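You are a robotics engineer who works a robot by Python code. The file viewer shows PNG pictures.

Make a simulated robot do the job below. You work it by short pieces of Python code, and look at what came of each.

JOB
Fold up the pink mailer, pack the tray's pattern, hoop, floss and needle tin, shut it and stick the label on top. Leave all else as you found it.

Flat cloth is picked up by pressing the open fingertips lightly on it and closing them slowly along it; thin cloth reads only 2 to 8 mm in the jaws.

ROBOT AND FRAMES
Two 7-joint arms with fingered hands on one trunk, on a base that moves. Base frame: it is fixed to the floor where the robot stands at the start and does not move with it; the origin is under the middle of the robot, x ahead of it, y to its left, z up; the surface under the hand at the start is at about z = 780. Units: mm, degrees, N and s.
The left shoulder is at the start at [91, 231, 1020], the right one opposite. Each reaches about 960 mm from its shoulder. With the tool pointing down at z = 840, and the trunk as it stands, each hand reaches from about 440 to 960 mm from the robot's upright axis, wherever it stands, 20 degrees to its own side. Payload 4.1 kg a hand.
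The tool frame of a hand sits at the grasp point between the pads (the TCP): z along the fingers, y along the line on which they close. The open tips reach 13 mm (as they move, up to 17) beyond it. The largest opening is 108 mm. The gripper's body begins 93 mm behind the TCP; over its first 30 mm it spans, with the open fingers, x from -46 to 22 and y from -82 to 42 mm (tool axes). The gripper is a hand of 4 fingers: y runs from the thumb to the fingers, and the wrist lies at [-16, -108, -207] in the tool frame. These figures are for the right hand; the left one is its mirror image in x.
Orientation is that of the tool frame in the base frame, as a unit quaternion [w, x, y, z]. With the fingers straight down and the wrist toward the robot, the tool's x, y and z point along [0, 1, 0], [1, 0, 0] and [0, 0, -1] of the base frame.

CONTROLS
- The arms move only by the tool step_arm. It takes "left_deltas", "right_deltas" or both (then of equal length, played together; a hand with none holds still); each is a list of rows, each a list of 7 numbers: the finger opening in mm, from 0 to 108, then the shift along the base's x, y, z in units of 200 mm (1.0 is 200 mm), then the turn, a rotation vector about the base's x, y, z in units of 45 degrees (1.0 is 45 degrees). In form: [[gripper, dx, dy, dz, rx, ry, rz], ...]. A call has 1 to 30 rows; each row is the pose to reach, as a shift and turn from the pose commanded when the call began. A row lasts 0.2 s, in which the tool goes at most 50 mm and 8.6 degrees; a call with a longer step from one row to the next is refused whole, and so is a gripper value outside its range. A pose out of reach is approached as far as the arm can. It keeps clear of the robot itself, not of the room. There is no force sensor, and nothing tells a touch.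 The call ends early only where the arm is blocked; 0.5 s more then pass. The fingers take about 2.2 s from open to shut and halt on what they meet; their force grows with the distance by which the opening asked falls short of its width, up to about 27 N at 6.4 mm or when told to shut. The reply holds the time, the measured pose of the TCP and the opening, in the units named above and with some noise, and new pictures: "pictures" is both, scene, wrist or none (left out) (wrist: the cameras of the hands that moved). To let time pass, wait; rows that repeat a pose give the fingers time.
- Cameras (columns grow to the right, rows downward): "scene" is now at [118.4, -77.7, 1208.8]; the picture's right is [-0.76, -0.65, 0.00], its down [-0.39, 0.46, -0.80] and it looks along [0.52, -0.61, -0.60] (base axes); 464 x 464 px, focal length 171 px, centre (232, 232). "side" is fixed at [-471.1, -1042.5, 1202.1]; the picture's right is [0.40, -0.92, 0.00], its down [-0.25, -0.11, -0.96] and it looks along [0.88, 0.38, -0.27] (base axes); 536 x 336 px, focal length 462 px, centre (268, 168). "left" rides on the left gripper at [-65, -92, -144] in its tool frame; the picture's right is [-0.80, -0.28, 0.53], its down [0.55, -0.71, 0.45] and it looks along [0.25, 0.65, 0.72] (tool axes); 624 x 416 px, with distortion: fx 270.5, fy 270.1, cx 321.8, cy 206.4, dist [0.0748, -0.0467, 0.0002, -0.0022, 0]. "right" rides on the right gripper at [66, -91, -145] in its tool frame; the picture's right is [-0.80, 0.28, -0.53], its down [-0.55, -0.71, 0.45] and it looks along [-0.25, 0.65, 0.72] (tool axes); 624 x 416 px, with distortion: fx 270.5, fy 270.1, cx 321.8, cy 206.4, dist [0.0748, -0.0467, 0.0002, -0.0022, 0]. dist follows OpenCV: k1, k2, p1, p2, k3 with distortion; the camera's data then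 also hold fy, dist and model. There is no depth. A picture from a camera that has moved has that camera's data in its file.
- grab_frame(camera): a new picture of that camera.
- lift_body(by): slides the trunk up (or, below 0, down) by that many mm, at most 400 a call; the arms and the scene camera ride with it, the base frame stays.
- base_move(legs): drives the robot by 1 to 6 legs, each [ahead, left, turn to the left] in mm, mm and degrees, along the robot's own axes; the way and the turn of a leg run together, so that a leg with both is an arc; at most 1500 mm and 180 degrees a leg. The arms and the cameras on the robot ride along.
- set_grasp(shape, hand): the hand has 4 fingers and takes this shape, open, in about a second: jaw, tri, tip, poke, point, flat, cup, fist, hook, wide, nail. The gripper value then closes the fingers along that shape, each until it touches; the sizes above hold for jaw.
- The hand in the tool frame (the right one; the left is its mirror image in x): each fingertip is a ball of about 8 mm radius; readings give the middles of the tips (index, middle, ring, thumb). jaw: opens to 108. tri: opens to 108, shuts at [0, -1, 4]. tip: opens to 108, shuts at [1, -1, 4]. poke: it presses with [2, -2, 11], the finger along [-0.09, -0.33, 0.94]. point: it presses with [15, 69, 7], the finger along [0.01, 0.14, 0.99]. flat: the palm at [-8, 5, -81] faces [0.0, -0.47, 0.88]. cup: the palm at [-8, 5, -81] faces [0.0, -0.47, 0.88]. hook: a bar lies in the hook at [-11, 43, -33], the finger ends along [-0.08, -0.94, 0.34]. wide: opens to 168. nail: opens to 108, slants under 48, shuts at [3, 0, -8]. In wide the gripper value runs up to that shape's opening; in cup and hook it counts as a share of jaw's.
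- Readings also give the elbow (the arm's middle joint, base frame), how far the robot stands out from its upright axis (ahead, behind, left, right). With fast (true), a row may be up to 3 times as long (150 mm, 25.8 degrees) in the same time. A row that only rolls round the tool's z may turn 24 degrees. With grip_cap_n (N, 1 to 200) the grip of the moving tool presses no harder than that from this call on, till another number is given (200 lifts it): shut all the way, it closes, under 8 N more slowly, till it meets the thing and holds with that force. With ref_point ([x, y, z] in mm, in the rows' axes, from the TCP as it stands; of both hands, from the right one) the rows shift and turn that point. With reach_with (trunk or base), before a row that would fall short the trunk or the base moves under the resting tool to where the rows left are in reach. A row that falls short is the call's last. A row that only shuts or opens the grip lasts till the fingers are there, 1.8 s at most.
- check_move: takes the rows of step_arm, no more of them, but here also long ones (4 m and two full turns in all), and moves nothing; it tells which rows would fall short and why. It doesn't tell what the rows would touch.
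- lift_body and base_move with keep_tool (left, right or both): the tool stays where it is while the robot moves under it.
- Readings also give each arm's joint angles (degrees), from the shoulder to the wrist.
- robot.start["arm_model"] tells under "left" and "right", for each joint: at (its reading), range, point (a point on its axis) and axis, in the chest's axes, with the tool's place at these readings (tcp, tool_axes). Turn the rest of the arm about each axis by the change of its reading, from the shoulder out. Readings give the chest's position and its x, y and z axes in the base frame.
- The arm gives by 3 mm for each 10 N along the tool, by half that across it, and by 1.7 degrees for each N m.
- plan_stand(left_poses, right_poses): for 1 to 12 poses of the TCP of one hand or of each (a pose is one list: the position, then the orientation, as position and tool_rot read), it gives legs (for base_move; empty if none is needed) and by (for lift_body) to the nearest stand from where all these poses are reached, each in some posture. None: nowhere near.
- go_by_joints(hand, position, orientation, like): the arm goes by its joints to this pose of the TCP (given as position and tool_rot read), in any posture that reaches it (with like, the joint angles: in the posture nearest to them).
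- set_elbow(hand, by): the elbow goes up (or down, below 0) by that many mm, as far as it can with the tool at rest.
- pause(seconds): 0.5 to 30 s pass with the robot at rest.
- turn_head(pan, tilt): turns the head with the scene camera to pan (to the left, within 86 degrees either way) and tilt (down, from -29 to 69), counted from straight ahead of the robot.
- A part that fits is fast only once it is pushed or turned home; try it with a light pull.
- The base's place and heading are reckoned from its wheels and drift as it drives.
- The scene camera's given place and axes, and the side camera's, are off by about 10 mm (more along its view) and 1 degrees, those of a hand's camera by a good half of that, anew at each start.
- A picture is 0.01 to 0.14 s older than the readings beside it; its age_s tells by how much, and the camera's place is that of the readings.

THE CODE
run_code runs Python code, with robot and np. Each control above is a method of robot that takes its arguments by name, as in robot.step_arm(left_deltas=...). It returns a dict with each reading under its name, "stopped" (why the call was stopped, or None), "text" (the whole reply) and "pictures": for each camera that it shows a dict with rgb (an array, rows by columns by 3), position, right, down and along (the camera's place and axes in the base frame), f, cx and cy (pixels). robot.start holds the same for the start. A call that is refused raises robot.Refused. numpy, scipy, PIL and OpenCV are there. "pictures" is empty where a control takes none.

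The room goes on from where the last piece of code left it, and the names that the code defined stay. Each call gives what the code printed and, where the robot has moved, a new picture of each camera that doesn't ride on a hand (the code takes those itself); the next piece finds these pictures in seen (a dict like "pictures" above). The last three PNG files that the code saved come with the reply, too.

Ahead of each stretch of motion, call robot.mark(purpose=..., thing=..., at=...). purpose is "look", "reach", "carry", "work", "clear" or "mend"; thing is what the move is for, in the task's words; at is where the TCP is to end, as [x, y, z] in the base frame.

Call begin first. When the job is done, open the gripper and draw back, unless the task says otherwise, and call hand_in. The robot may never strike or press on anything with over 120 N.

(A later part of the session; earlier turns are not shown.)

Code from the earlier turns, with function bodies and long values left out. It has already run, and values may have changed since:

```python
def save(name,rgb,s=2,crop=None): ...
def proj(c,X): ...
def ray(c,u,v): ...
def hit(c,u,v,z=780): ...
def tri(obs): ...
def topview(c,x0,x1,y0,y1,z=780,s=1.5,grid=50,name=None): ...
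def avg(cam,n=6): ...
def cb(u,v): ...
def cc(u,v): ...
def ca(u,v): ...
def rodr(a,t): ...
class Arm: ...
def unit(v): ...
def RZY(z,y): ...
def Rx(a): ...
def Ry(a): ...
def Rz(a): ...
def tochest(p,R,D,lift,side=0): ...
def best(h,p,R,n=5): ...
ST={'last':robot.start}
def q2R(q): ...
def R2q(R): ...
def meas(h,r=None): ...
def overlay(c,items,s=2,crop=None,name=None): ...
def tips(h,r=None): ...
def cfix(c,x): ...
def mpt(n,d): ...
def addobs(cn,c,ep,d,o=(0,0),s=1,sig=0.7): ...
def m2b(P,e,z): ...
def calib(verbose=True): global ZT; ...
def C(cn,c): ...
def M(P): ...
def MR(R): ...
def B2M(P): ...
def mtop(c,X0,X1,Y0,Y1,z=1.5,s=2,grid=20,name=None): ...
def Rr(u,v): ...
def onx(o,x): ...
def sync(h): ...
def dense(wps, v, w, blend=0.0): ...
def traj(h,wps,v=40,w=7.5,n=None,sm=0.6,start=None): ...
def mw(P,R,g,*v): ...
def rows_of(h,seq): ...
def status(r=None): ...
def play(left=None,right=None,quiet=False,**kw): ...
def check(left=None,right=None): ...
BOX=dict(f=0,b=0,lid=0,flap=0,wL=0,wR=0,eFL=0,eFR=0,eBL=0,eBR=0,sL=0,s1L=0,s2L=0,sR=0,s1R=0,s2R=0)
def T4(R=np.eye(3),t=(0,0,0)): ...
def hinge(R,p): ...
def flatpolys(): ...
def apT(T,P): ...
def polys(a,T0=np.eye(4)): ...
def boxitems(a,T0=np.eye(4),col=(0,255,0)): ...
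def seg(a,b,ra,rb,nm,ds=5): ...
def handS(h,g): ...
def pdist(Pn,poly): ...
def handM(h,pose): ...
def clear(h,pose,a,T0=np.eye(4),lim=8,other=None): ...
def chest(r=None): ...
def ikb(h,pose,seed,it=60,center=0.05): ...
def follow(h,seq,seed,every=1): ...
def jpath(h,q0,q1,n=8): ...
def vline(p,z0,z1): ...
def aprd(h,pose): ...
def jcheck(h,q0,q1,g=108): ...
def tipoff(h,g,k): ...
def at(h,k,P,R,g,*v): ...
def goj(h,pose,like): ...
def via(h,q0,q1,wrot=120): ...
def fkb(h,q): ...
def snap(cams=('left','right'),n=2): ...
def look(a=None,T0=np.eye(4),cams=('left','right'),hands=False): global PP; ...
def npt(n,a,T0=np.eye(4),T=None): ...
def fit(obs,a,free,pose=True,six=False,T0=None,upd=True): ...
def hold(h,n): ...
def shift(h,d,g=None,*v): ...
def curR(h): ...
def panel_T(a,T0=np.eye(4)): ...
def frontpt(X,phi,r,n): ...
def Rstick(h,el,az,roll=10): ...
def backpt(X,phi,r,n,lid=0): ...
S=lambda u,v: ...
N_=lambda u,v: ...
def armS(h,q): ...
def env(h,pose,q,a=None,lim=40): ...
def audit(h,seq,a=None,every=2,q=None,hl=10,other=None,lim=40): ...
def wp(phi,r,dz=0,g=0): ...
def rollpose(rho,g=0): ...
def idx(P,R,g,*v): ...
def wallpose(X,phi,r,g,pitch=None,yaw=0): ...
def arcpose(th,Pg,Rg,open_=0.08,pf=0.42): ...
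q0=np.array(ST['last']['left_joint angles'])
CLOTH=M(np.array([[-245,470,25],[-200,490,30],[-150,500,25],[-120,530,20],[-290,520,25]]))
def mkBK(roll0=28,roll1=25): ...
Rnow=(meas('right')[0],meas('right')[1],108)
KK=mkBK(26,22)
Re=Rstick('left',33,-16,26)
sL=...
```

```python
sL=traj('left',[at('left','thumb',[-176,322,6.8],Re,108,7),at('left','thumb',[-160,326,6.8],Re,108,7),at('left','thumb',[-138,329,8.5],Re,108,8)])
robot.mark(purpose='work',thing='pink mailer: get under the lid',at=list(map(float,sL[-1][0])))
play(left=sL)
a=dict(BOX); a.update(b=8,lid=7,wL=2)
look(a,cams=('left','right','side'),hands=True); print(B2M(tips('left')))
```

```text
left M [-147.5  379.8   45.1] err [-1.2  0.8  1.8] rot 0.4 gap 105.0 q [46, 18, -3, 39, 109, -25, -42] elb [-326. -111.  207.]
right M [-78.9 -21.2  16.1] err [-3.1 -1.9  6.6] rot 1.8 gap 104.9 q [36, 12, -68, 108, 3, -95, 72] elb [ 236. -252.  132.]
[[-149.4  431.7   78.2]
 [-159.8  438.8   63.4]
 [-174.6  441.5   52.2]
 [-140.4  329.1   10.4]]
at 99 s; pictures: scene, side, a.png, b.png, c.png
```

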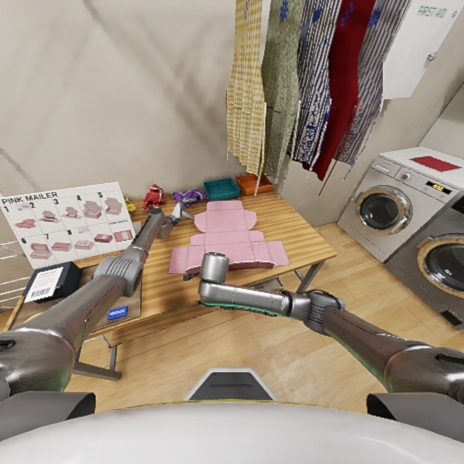

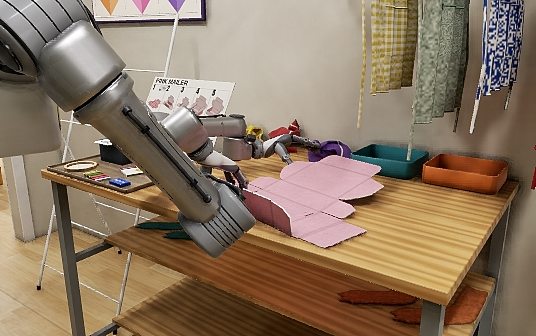

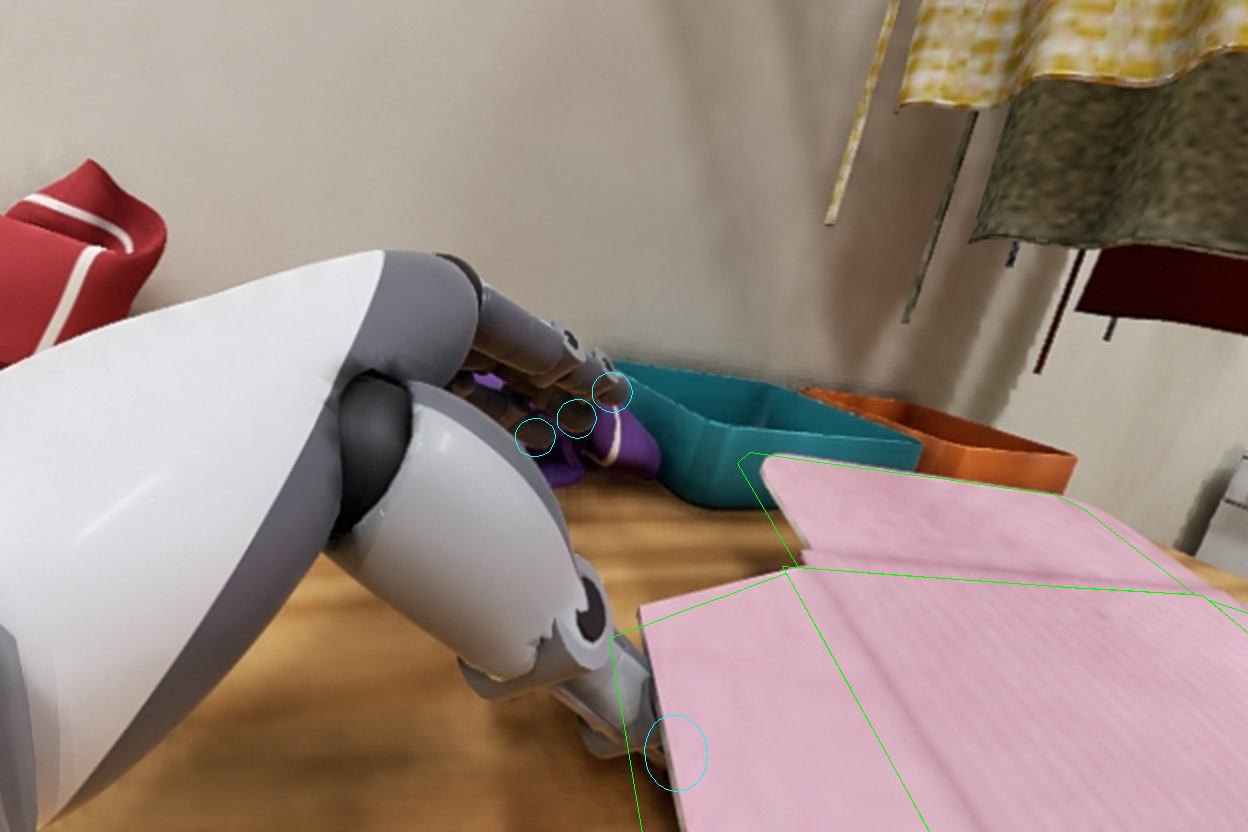

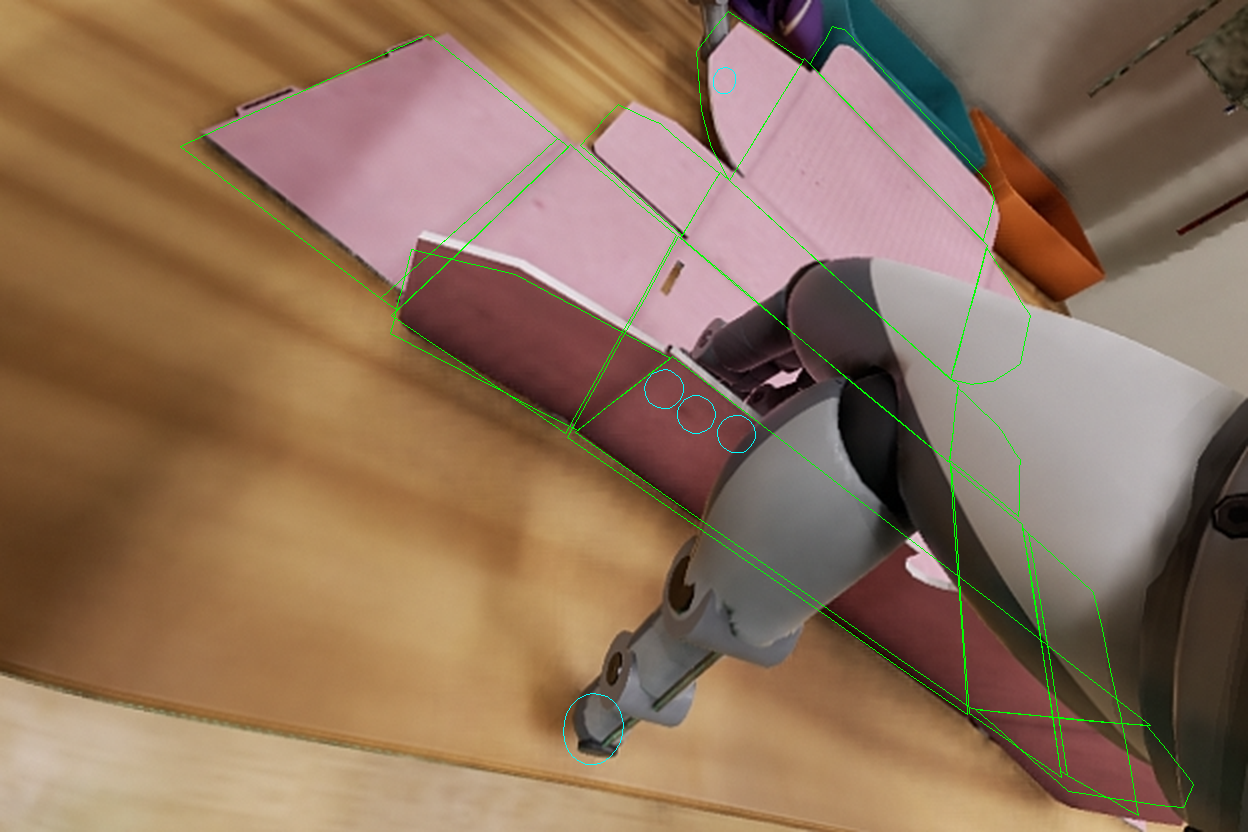

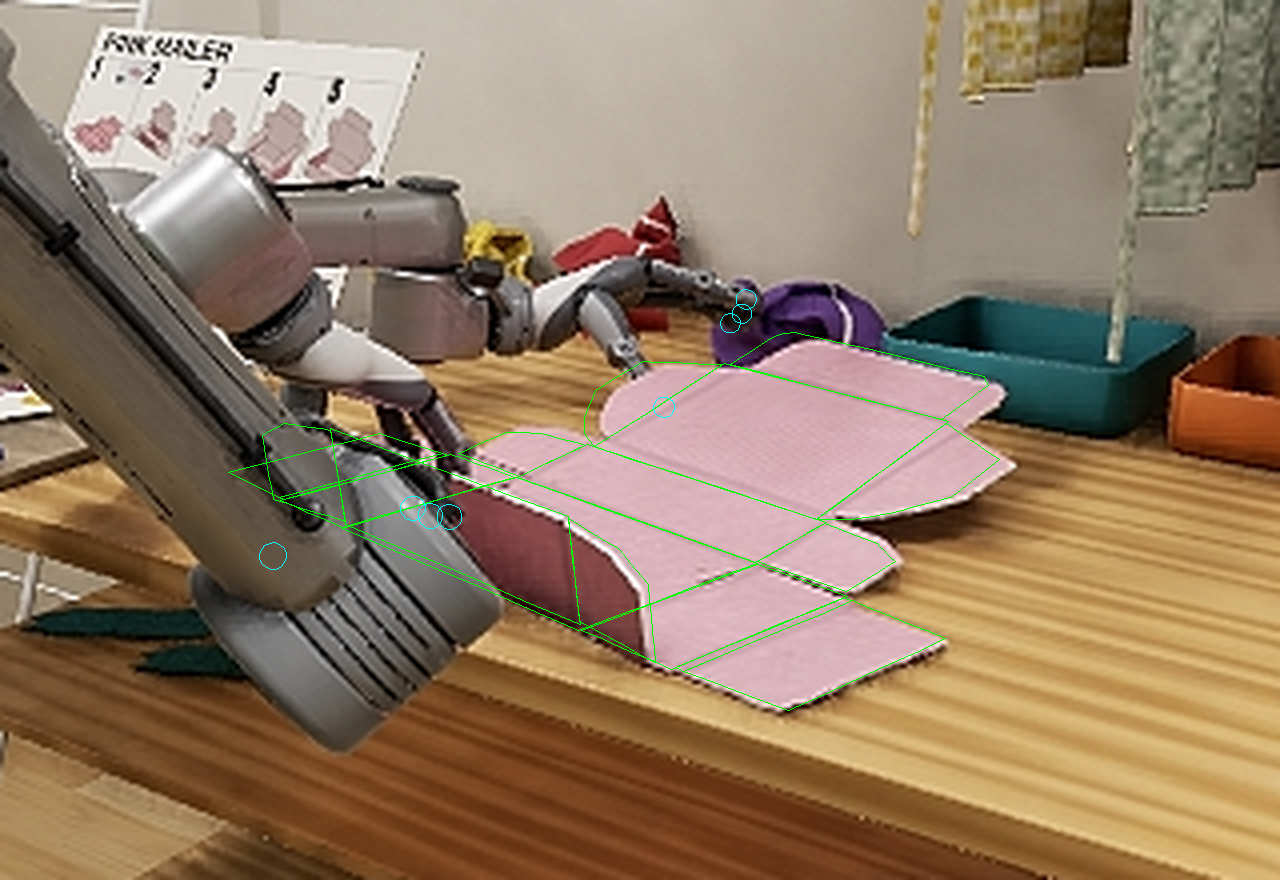

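```python
obs=[('left',PP['left'],{'Lw2':(640,607),'Lw3':(803,567)},(0,0),2),
     ('right',PP['right'],{'LiF':(202,131),'LiB':(446,34),'Ls3':(665,294),'Ls4':(683,261),'Lw2':(739,22),'LeB2':(631,101),'LeF2':(421,232),'LeF3':(522,259),'LB':(686,238)},(0,0),2),
     ('side',PP['side'],{'Rw2':(1016,464),'RiF':(780,711),'RiB':(946,643)},(130,70),4)]
a=dict(BOX); a.update(b=8,lid=7,wL=2)
fit(obs,a,['b','lid','wL','f'],upd=True)
BOX.update(a)
print(B2M(tips('left'))[3],B2M(tips('right')),npt('Lw2-',a),npt('Lw1-',a))
def mkBK(keys):
    K=[]
    for (b,lid,w,X,r,n,el,az,roll,v) in keys:
        a=dict(BOX); a.update(b=b,lid=lid,wL=w); K.append((at('left','thumb',backpt(X,b,r,n+0.9,lid),Rstick('left',el,az,roll),108,v),a))
    return K
KK=mkBK([(14,11,6,-148,177,14,27,-8,26,11),(23,17,10,-142,172,6,19,5,26,14),(35,23,12,-133,163,3,17,13,25,16),(48,26,9,-121,143,5,20,14,24,18),(60,21,3,-106,112,8,25,14,22,16),(73,10,0,-96,82,8.5,28,14,22,14),
    (86,0,0,-92,62,8.5,30,13,22,12),(100,0,0,-88,61,8,32,8,22,10),(113,0,0,-86,61,8,35,2,22,10),(124,0,0,-86,61,8,38,-3,22,8),(135,0,0,-86,61,8,40,-6,22,6)])
q=np.array(ST['last']['left_joint angles']); Rnow=(meas('right')[0],meas('right')[1],108)
for p,a in KK:
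    for it in range(3): q,e,Ps=ikb('left',p,q,20,0.02)
    print(a['b'],B2M(p[0]+p[1]@tipoff('left',108,'thumb')).round(),q.round(),round(e,1),env('left',p,q,a),{str(k):v for k,v in clear('left',p,a,lim=8,other=Rnow).items()})
```

```text
pose [ 478.  -565.2  -25.8] shift in M [-1.   1.8] dth -1.6 {'b': np.float64(10.9), 'lid': np.float64(2.6), 'wL': np.float64(3.6), 'f': np.float64(81.1)} 
 rms 1.15 [(('right', 'Lw2'), [1.7, -3.9])]
[-148.7  323.2   10.4] [[-89.2  35.9  11.1]
 [-71.2  36.6  10.4]
 [-52.4  37.8  14.8]
 [-67.2 -85.7  15. ]] [-164.9  329.5   43.8] [-164.9  278.6   31.6]
14 [-148.  320.   49.] [ 58.  17.  32.  16.  91. -49. -56.] 7.8 {} {'wL/thumb': -1.8}
23 [-142.  296.   88.] [ 47.  10.  30.  48.  85. -61. -29.] 50.7 {} {'wL/thumb': -0.6}
35 [-133.  259.  118.] [ 59.  18.  32.  21.  89. -71. -41.] 1.4 {} {'wL/thumb': 1.0}
48 [-121.  222.  121.] [ 44.   9.  26.  57.  83. -70. -21.] 0.0 {} {'wL/thumb': -0.4}
60 [-106.  200.  102.] [ 38.   9.  17.  67.  81. -64. -15.] 0.0 {} {'lid/thumb': 0.2, 'wL/thumb': 0.1}
73 [-96. 180.  79.] [ 34.  10.  10.  72.  81. -60. -14.] 0.0 {} {'b/thumb': 5.8, 'lid/thumb': 0.5, 'wL/thumb': 1.4}
86 [-92. 163.  62.] [ 30.  11.   5.  77.  81. -56. -12.] 0.0 {} {'b/thumb': 0.5, 'lid/thumb': 1.6, 'wL/thumb': 1.9, 'eBL/thumb': 3.6}
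100 [-88. 147.  63.] [ 24.  12.  -1.  87.  74. -48.  -3.] 0.0 {} {'b/thumb': -0.0, 'lid/thumb': 2.2, 'wL/thumb': 2.9, 'eBL/thumb': 5.6}
113 [-86. 133.  61.] [ 20.  13.  -7.  94.  61. -41.   9.] 0.0 {'tray/fore': 39} {'b/thumb': 0.0, 'lid/thumb': 3.0, 'wL/cam': 7.4, 'wL/thumb': 4.6, 'eBL/thumb': 7.8}
124 [-86. 122.  56.] [ 17.  13. -11.  99.  47. -38.  20.] 0.0 {'tray/fore': 40, 'box/fore': 28} {'b/thumb': 0.0, 'lid/thumb': 3.4, 'wL/cam': 4.2, 'wL/thumb': 6.0}
135 [-86. 112.  50.] [ 14.  12. -13. 101.  38. -36.  26.] 0.0 {'box/fore': 21} {'b/thumb': 0.0, 'lid/thumb': 4.1, 'wL/thumb': 7.8}
at 99 s; pictures: none, as the robot has not moved
```

```python
KK=mkBK([(17,6,6,-148,175,13,26,-15,24,11),(27,11,10,-144,171,6,17,-7,22,14),(39,17,12,-135,163,3,13,3,22,14),(51,21,9,-122,143,5,17,12,22,18),(62,18,3,-106,112,8,25,14,22,16),(74,9,0,-96,82,8.5,28,14,22,14),
    (86,0,0,-92,62,8.5,30,13,22,12),(100,0,0,-88,61,8,32,8,22,10),(113,0,0,-86,61,8,35,2,22,10),(124,0,0,-86,61,8,38,-3,22,8),(135,0,0,-86,61,8,40,-6,22,6)])
sL=traj('left',[k[0] for k in KK[:3]])
audit('left',sL,None,every=2)
r=robot.check_move(left_deltas=rows_of('left',sL)); print(r['text'][:200])
if 'every row is in reach' in r['text']:
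    robot.mark(purpose='work',thing='pink mailer: raise the back wall',at=list(map(float,sL[-1][0])))
    play(left=sL)
    look(KK[2][1],cams=('left','right','side'),hands=True); print(B2M(tips('left')))
```

```text
0 [-157.  372.   48.] 108 [46, 17, 0, 38, 107, -27, -43]  {'table/wr': 29} 
2 [-159.  370.   68.] 108 [45, 17, 2, 42, 104, -28, -37]  {'table/wr': 38} 
4 [-160.  364.   89.] 108 [43, 17, 4, 46, 103, -31, -32]  {} 
6 [-156.  351.  112.] 108 [43, 17, 8, 48, 103, -38, -29]  {} 
8 [-150.  335.  131.] 108 [42, 17, 10, 50, 103, -43, -26]  {} 
10 [-142.  316.  147.] 108 [42, 17, 11, 53, 102, -49, -22]  {} 
11 [-139.  312.  151.] 108 [41, 16, 12, 53, 102, -50, -22]  {} 
every row is in reach
left fingertips at the last pose, as now bent (base frame): [[866.0, -600.0, 963.0], [874.0, -601.0, 946.0], [884.0, -597.0, 931.0], [770.0, -556.0, 900.0]]
left M [-139.1  309.8  150.7] err [ 0.3 -1.9 -0.2] rot 0.3 gap 100.1 q [41, 24, -4, 54, 121, -43, -26] elb [-368. -144.  191.]
right M [-77.1 -24.8  16.1] err [-2.9 -1.6  6.6] rot 1.8 gap 104.9 q [36, 12, -68, 108, 3, -95, 72] elb [ 244. -247.  132.]
[[-137.   362.3  182.8]
 [-139.2  371.   165.5]
 [-147.8  377.   150. ]
 [-135.3  261.9  121.4]]
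at 102 s; pictures: scene, side, a.png, b.png, c.png
```

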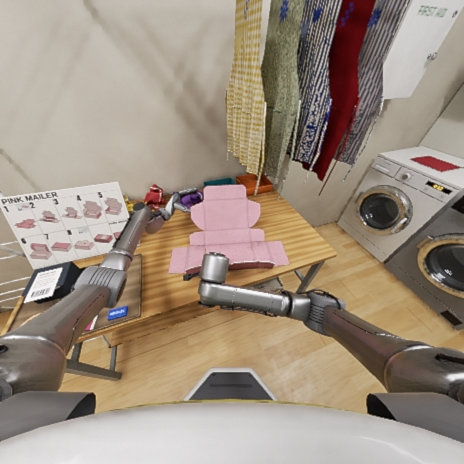

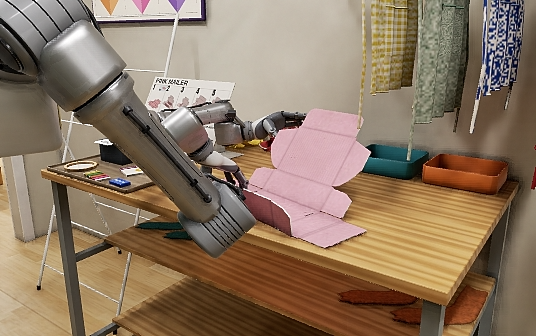

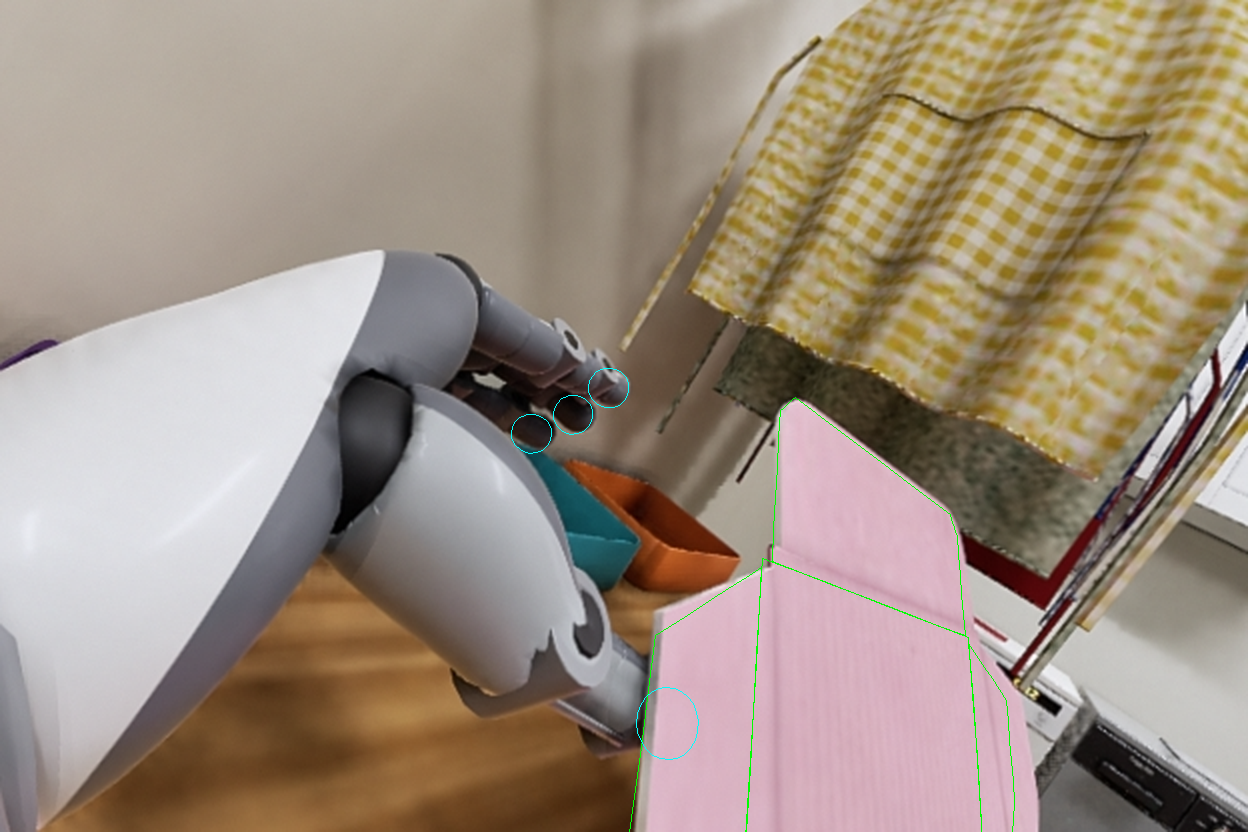

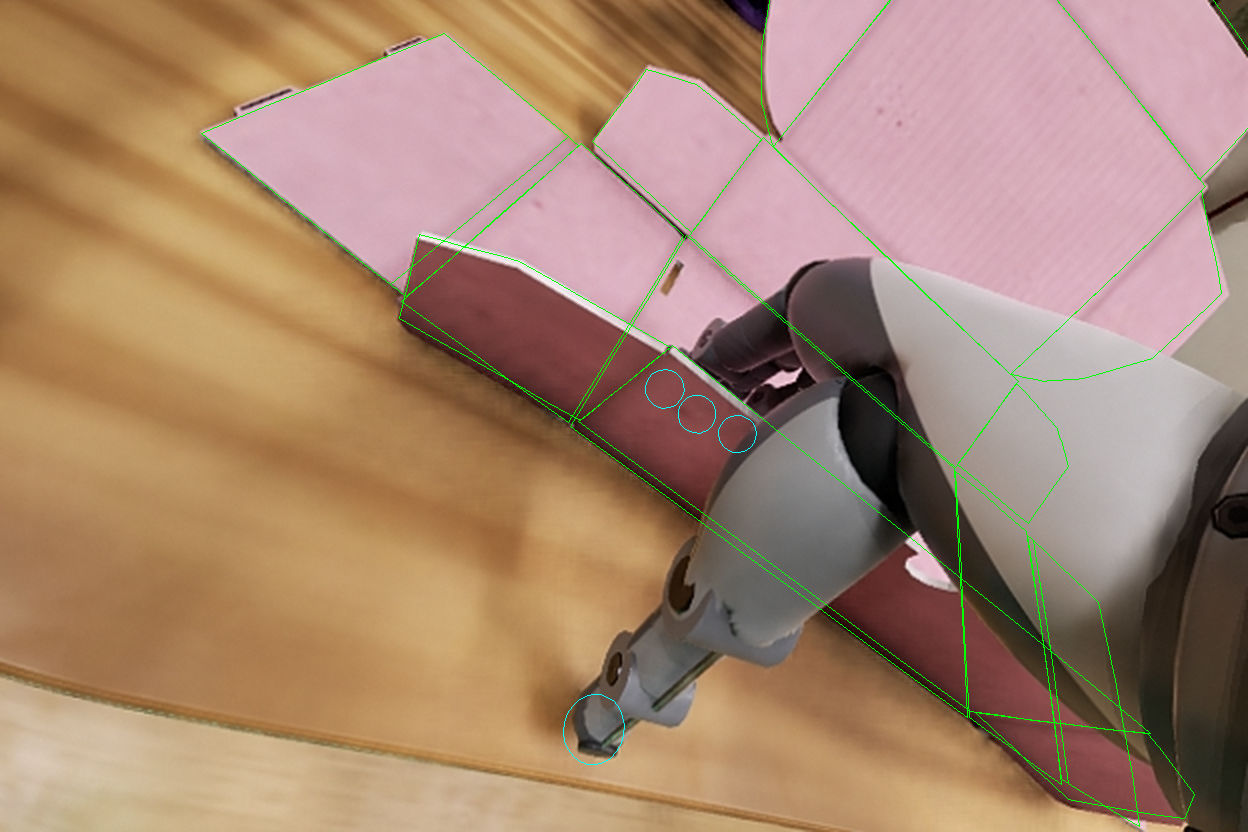

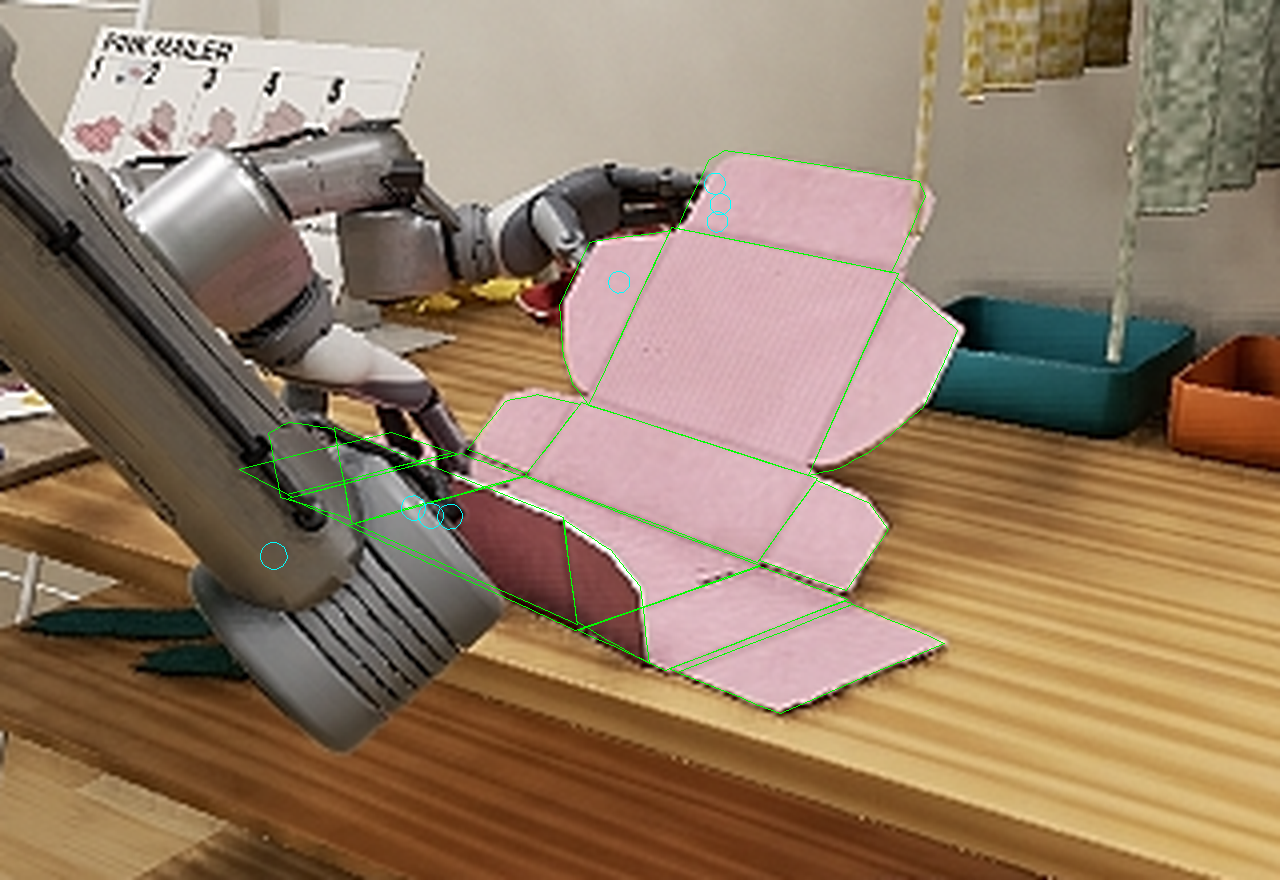

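```python
print(ST['last']['left_fingertips'])
sL=traj('left',[k[0] for k in KK[3:7]])
robot.mark(purpose='work',thing='pink mailer: raise the back wall',at=list(map(float,sL[-1][0])))
play(left=sL)
look(KK[6][1],cams=('left','right','side'),hands=True); print(B2M(tips('left'))); print(ST['last']['left_fingertips'],ST['last']['right_fingertips'])
```

```text
[[-9.1, 60.8, 3.7], [10.3, 61.9, 5.2], [28.2, 61.6, -0.2], [7.3, -55.8, 2.3]]
left M [-77.1 213.4  93.7] err [ 0.9 -0.  -0.3] rot 0.5 gap 101.1 q [32, 30, -23, 78, 108, -34, -14] elb [-415. -190.  168.]
right M [-77.1 -24.5  16.2] err [-2.9 -1.3  6.7] rot 1.9 gap 104.9 q [36, 12, -68, 108, 3, -95, 72] elb [ 244. -247.  132.]
[[-56.4 262.5 124.4]
 [-61.9 272.6 108.7]
 [-73.5 281.   96.6]
 [-89.3 168.3  65.6]]
[[-9.1, 60.8, 3.7], [10.3, 61.9, 5.2], [28.2, 61.6, -0.2], [5.8, -54.1, 2.7]] [[8.8, 61.8, 3.7], [-9.6, 62.1, 4.7], [-28.0, 61.7, 0.1], [-6.9, -60.9, 2.4]]
at 105 s; pictures: scene, side, a.png, b.png, c.png
```

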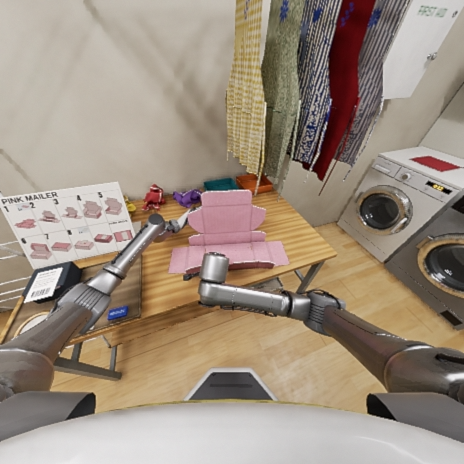

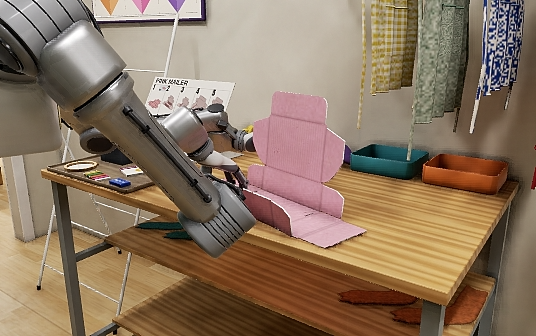

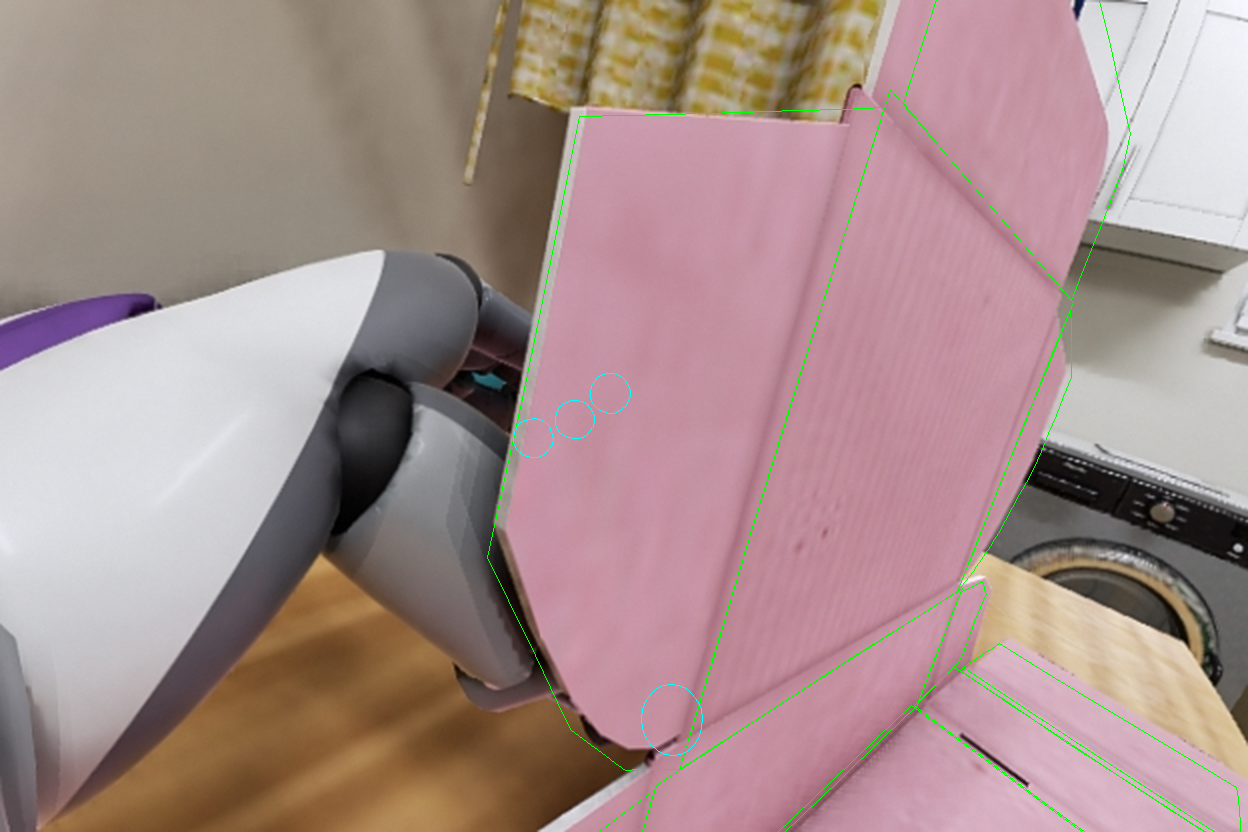

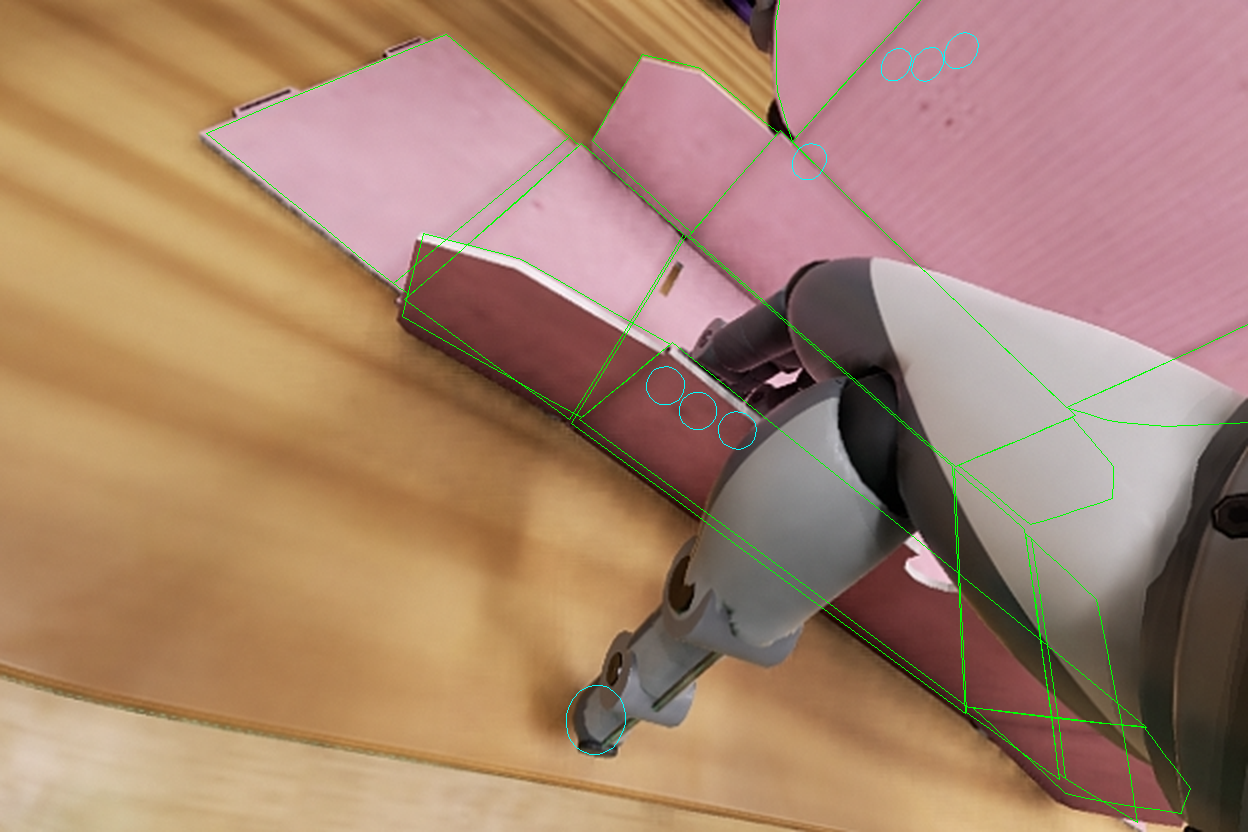

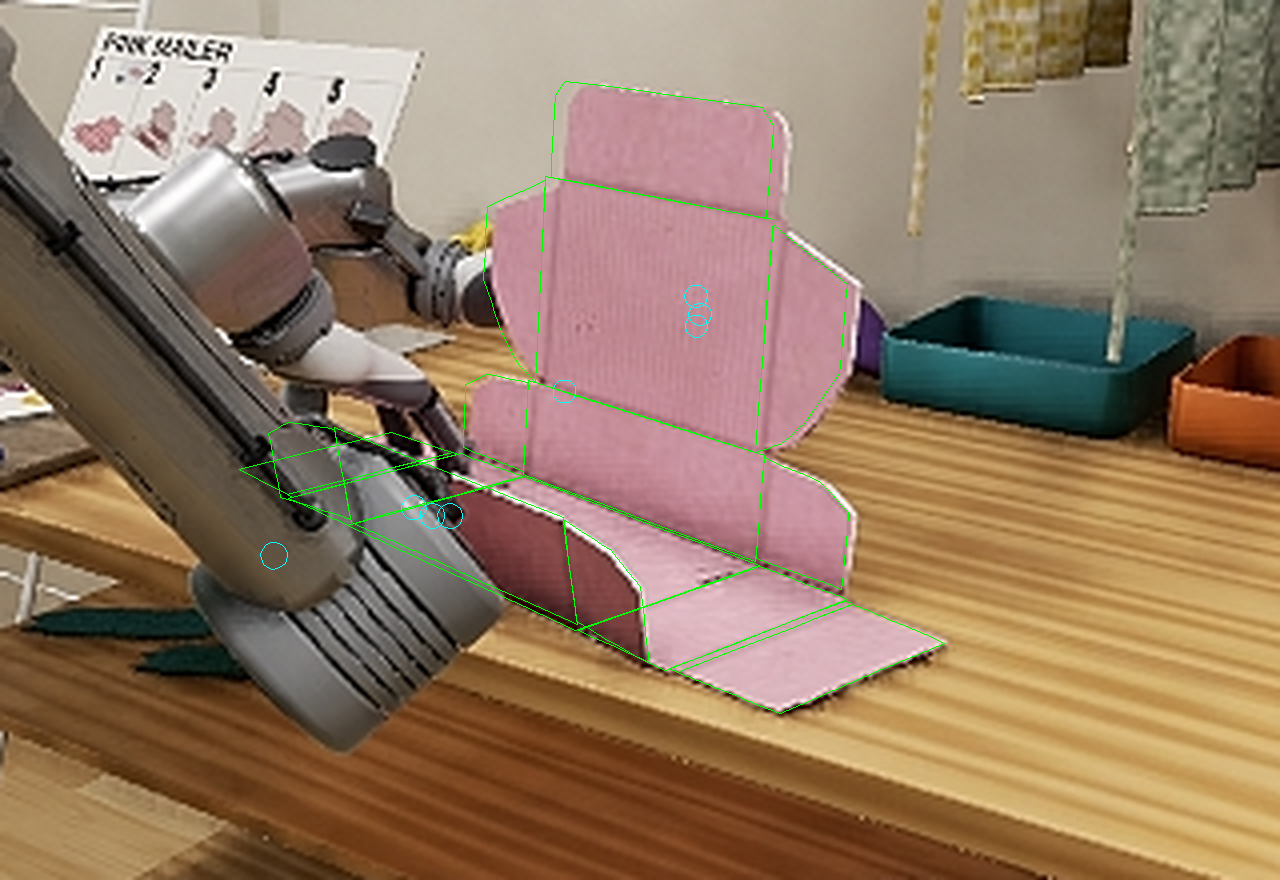

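```python
KK=mkBK([(100,3,0,-86,60,3,29,9,22,10),(113,3,0,-85,60,2,28,5,22,10),(124,3,0,-85,60,1.5,28,2,22,8),(134,0,0,-85,60,1.5,28,0,22,7),(143,-10,0,-85,60,1.5,28,-2,22,5)])
q=np.array(ST['last']['left_joint angles']); Rnow=(meas('right')[0],meas('right')[1],108)
for p,a in KK:
    for it in range(2): q,e,Ps=ikb('left',p,q,20,0.0)
    print(a['b'],B2M(p[0]+p[1]@tipoff('left',108,'thumb')).round(),q.round(),round(e,1),env('left',p,q,a),{str(k):v for k,v in clear('left',p,a,lim=12,other=Rnow).items()},{str(k):v for k,v in clear('right',Rnow,a,lim=5).items() if k[:3] in('lid','fla','wL/')})
sL=traj('left',[k[0] for k in KK[:4]]); check(left=sL)
```

```text
100 [-86. 143.  61.] [ 29.  32. -27.  86. 103. -24.  -7.] 0.0 {} {'b/thumb': -5.0, 'lid/thumb': -1.9, 'wL/thumb': -1.3, 'eBL/thumb': 1.3} {}
113 [-85. 128.  57.] [ 26.  35. -32.  92.  96. -14.   3.] 0.0 {} {'b/thumb': -6.0, 'lid/thumb': -1.7, 'wL/thumb': -0.8, 'eBL/thumb': 1.5} {}
124 [-85. 118.  52.] [ 24.  36. -36.  95.  75.  -8.  23.] 0.0 {} {'b/thumb': -6.5, 'lid/thumb': -1.2, 'wL/cam': 6.9, 'wL/thumb': -0.3, 'eBL/thumb': 1.9} {}
134 [-85. 109.  46.] [ 19.  31. -31.  96.  66. -11.  26.] 0.0 {'box/fore': 35} {'b/thumb': -6.5, 'lid/thumb': -0.3, 'wL/cam': 9.1, 'wL/thumb': 0.7, 'eBL/thumb': 2.9} {}
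143 [-85. 103.  39.] [ 16.  28. -28.  97.  60. -13.  28.] 0.0 {'tray/fore': 35, 'box/fore': 33} {'b/thumb': -6.5, 'lid/thumb': 0.3, 'wL/cam': 6.5, 'wL/thumb': 1.6, 'eBL/thumb': 3.7} {'lid/palm': 3.0}
left 8 every row is in reach
left fingertips at the last pose, as now bent (base frame): [[704.0, -590.0, 889.0], [715.0, -587.0, 874.0], [725.0, -578.0, 861.0], [618.0, -540.0, 830.0]]
at 107 s; pictures: scene, side
```

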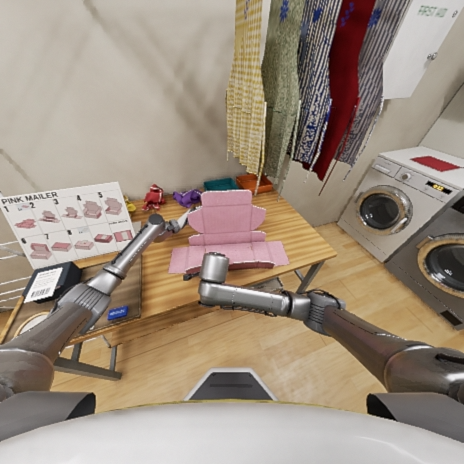

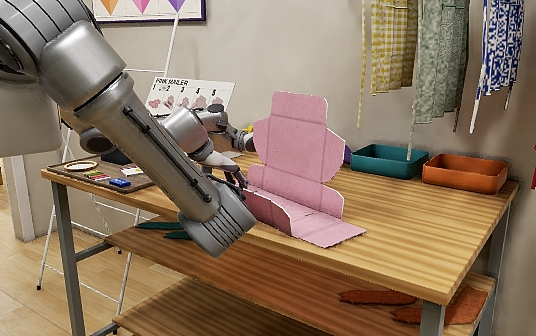

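```python
KK=mkBK([(100,3,0,-86,60,3,30,13,24,10),(113,3,0,-85,60,2,30,13,25,10),(124,3,0,-85,60,1.5,30,12,26,8),(134,0,0,-85,60,1.5,30,11,26,7),(143,-10,0,-85,60,1.5,30,10,26,5)])
q=np.array(ST['last']['left_joint angles'])
for p,a in KK:
    for it in range(2): q,e,Ps=ikb('left',p,q,20,0.0)
    print(a['b'],q.round(),round(e,1),env('left',p,q,a),{str(k):v for k,v in clear('left',p,a,lim=12,other=Rnow).items() if 'thumb' not in k})
sL=traj('left',[k[0] for k in KK[:4]])
robot.mark(purpose='work',thing='pink mailer: crease the back wall',at=list(map(float,sL[-1][0])))
play(left=sL)
look(KK[3][1],cams=('left','right','side'),hands=True); print(B2M(tips('left'))); print(ST['last']['left_fingertips'],ST['last']['right_fingertips'])
```

```text
100 [ 30.  30. -23.  81. 108. -33. -16.] 0.0 {} {}
113 [ 28.  30. -23.  84. 108. -32. -16.] 0.0 {} {}
124 [ 26.  31. -23.  86. 107. -31. -17.] 0.0 {} {}
134 [ 24.  31. -24.  88. 106. -29. -16.] 0.0 {} {}
143 [ 23.  31. -24.  90. 105. -27. -16.] 0.0 {} {}
left M [-73.2 158.3  82.5] err [-1.7  0.5  1.7] rot 0.2 gap 100.3 q [24, 32, -24, 89, 107, -29, -16] elb [-434. -236.  146.]
right M [-77.2 -24.6  15.9] err [-3.  -1.3  6.4] rot 1.8 gap 104.9 q [36, 12, -68, 108, 3, -95, 72] elb [ 247. -248.  133.]
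[[-53.2 205.6 116.5]
 [-58.5 216.6 101.3]
 [-69.9 225.6  89.5]
 [-83.8 117.2  52. ]]
[[-9.1, 60.8, 3.7], [10.3, 61.9, 5.2], [28.2, 61.6, -0.2], [6.2, -51.8, 3.3]] [[8.8, 61.8, 3.7], [-10.5, 61.9, 4.0], [-28.0, 61.7, 0.1], [-6.9, -60.9, 2.4]]
at 109 s; pictures: scene, side, a.png, b.png, c.png
```

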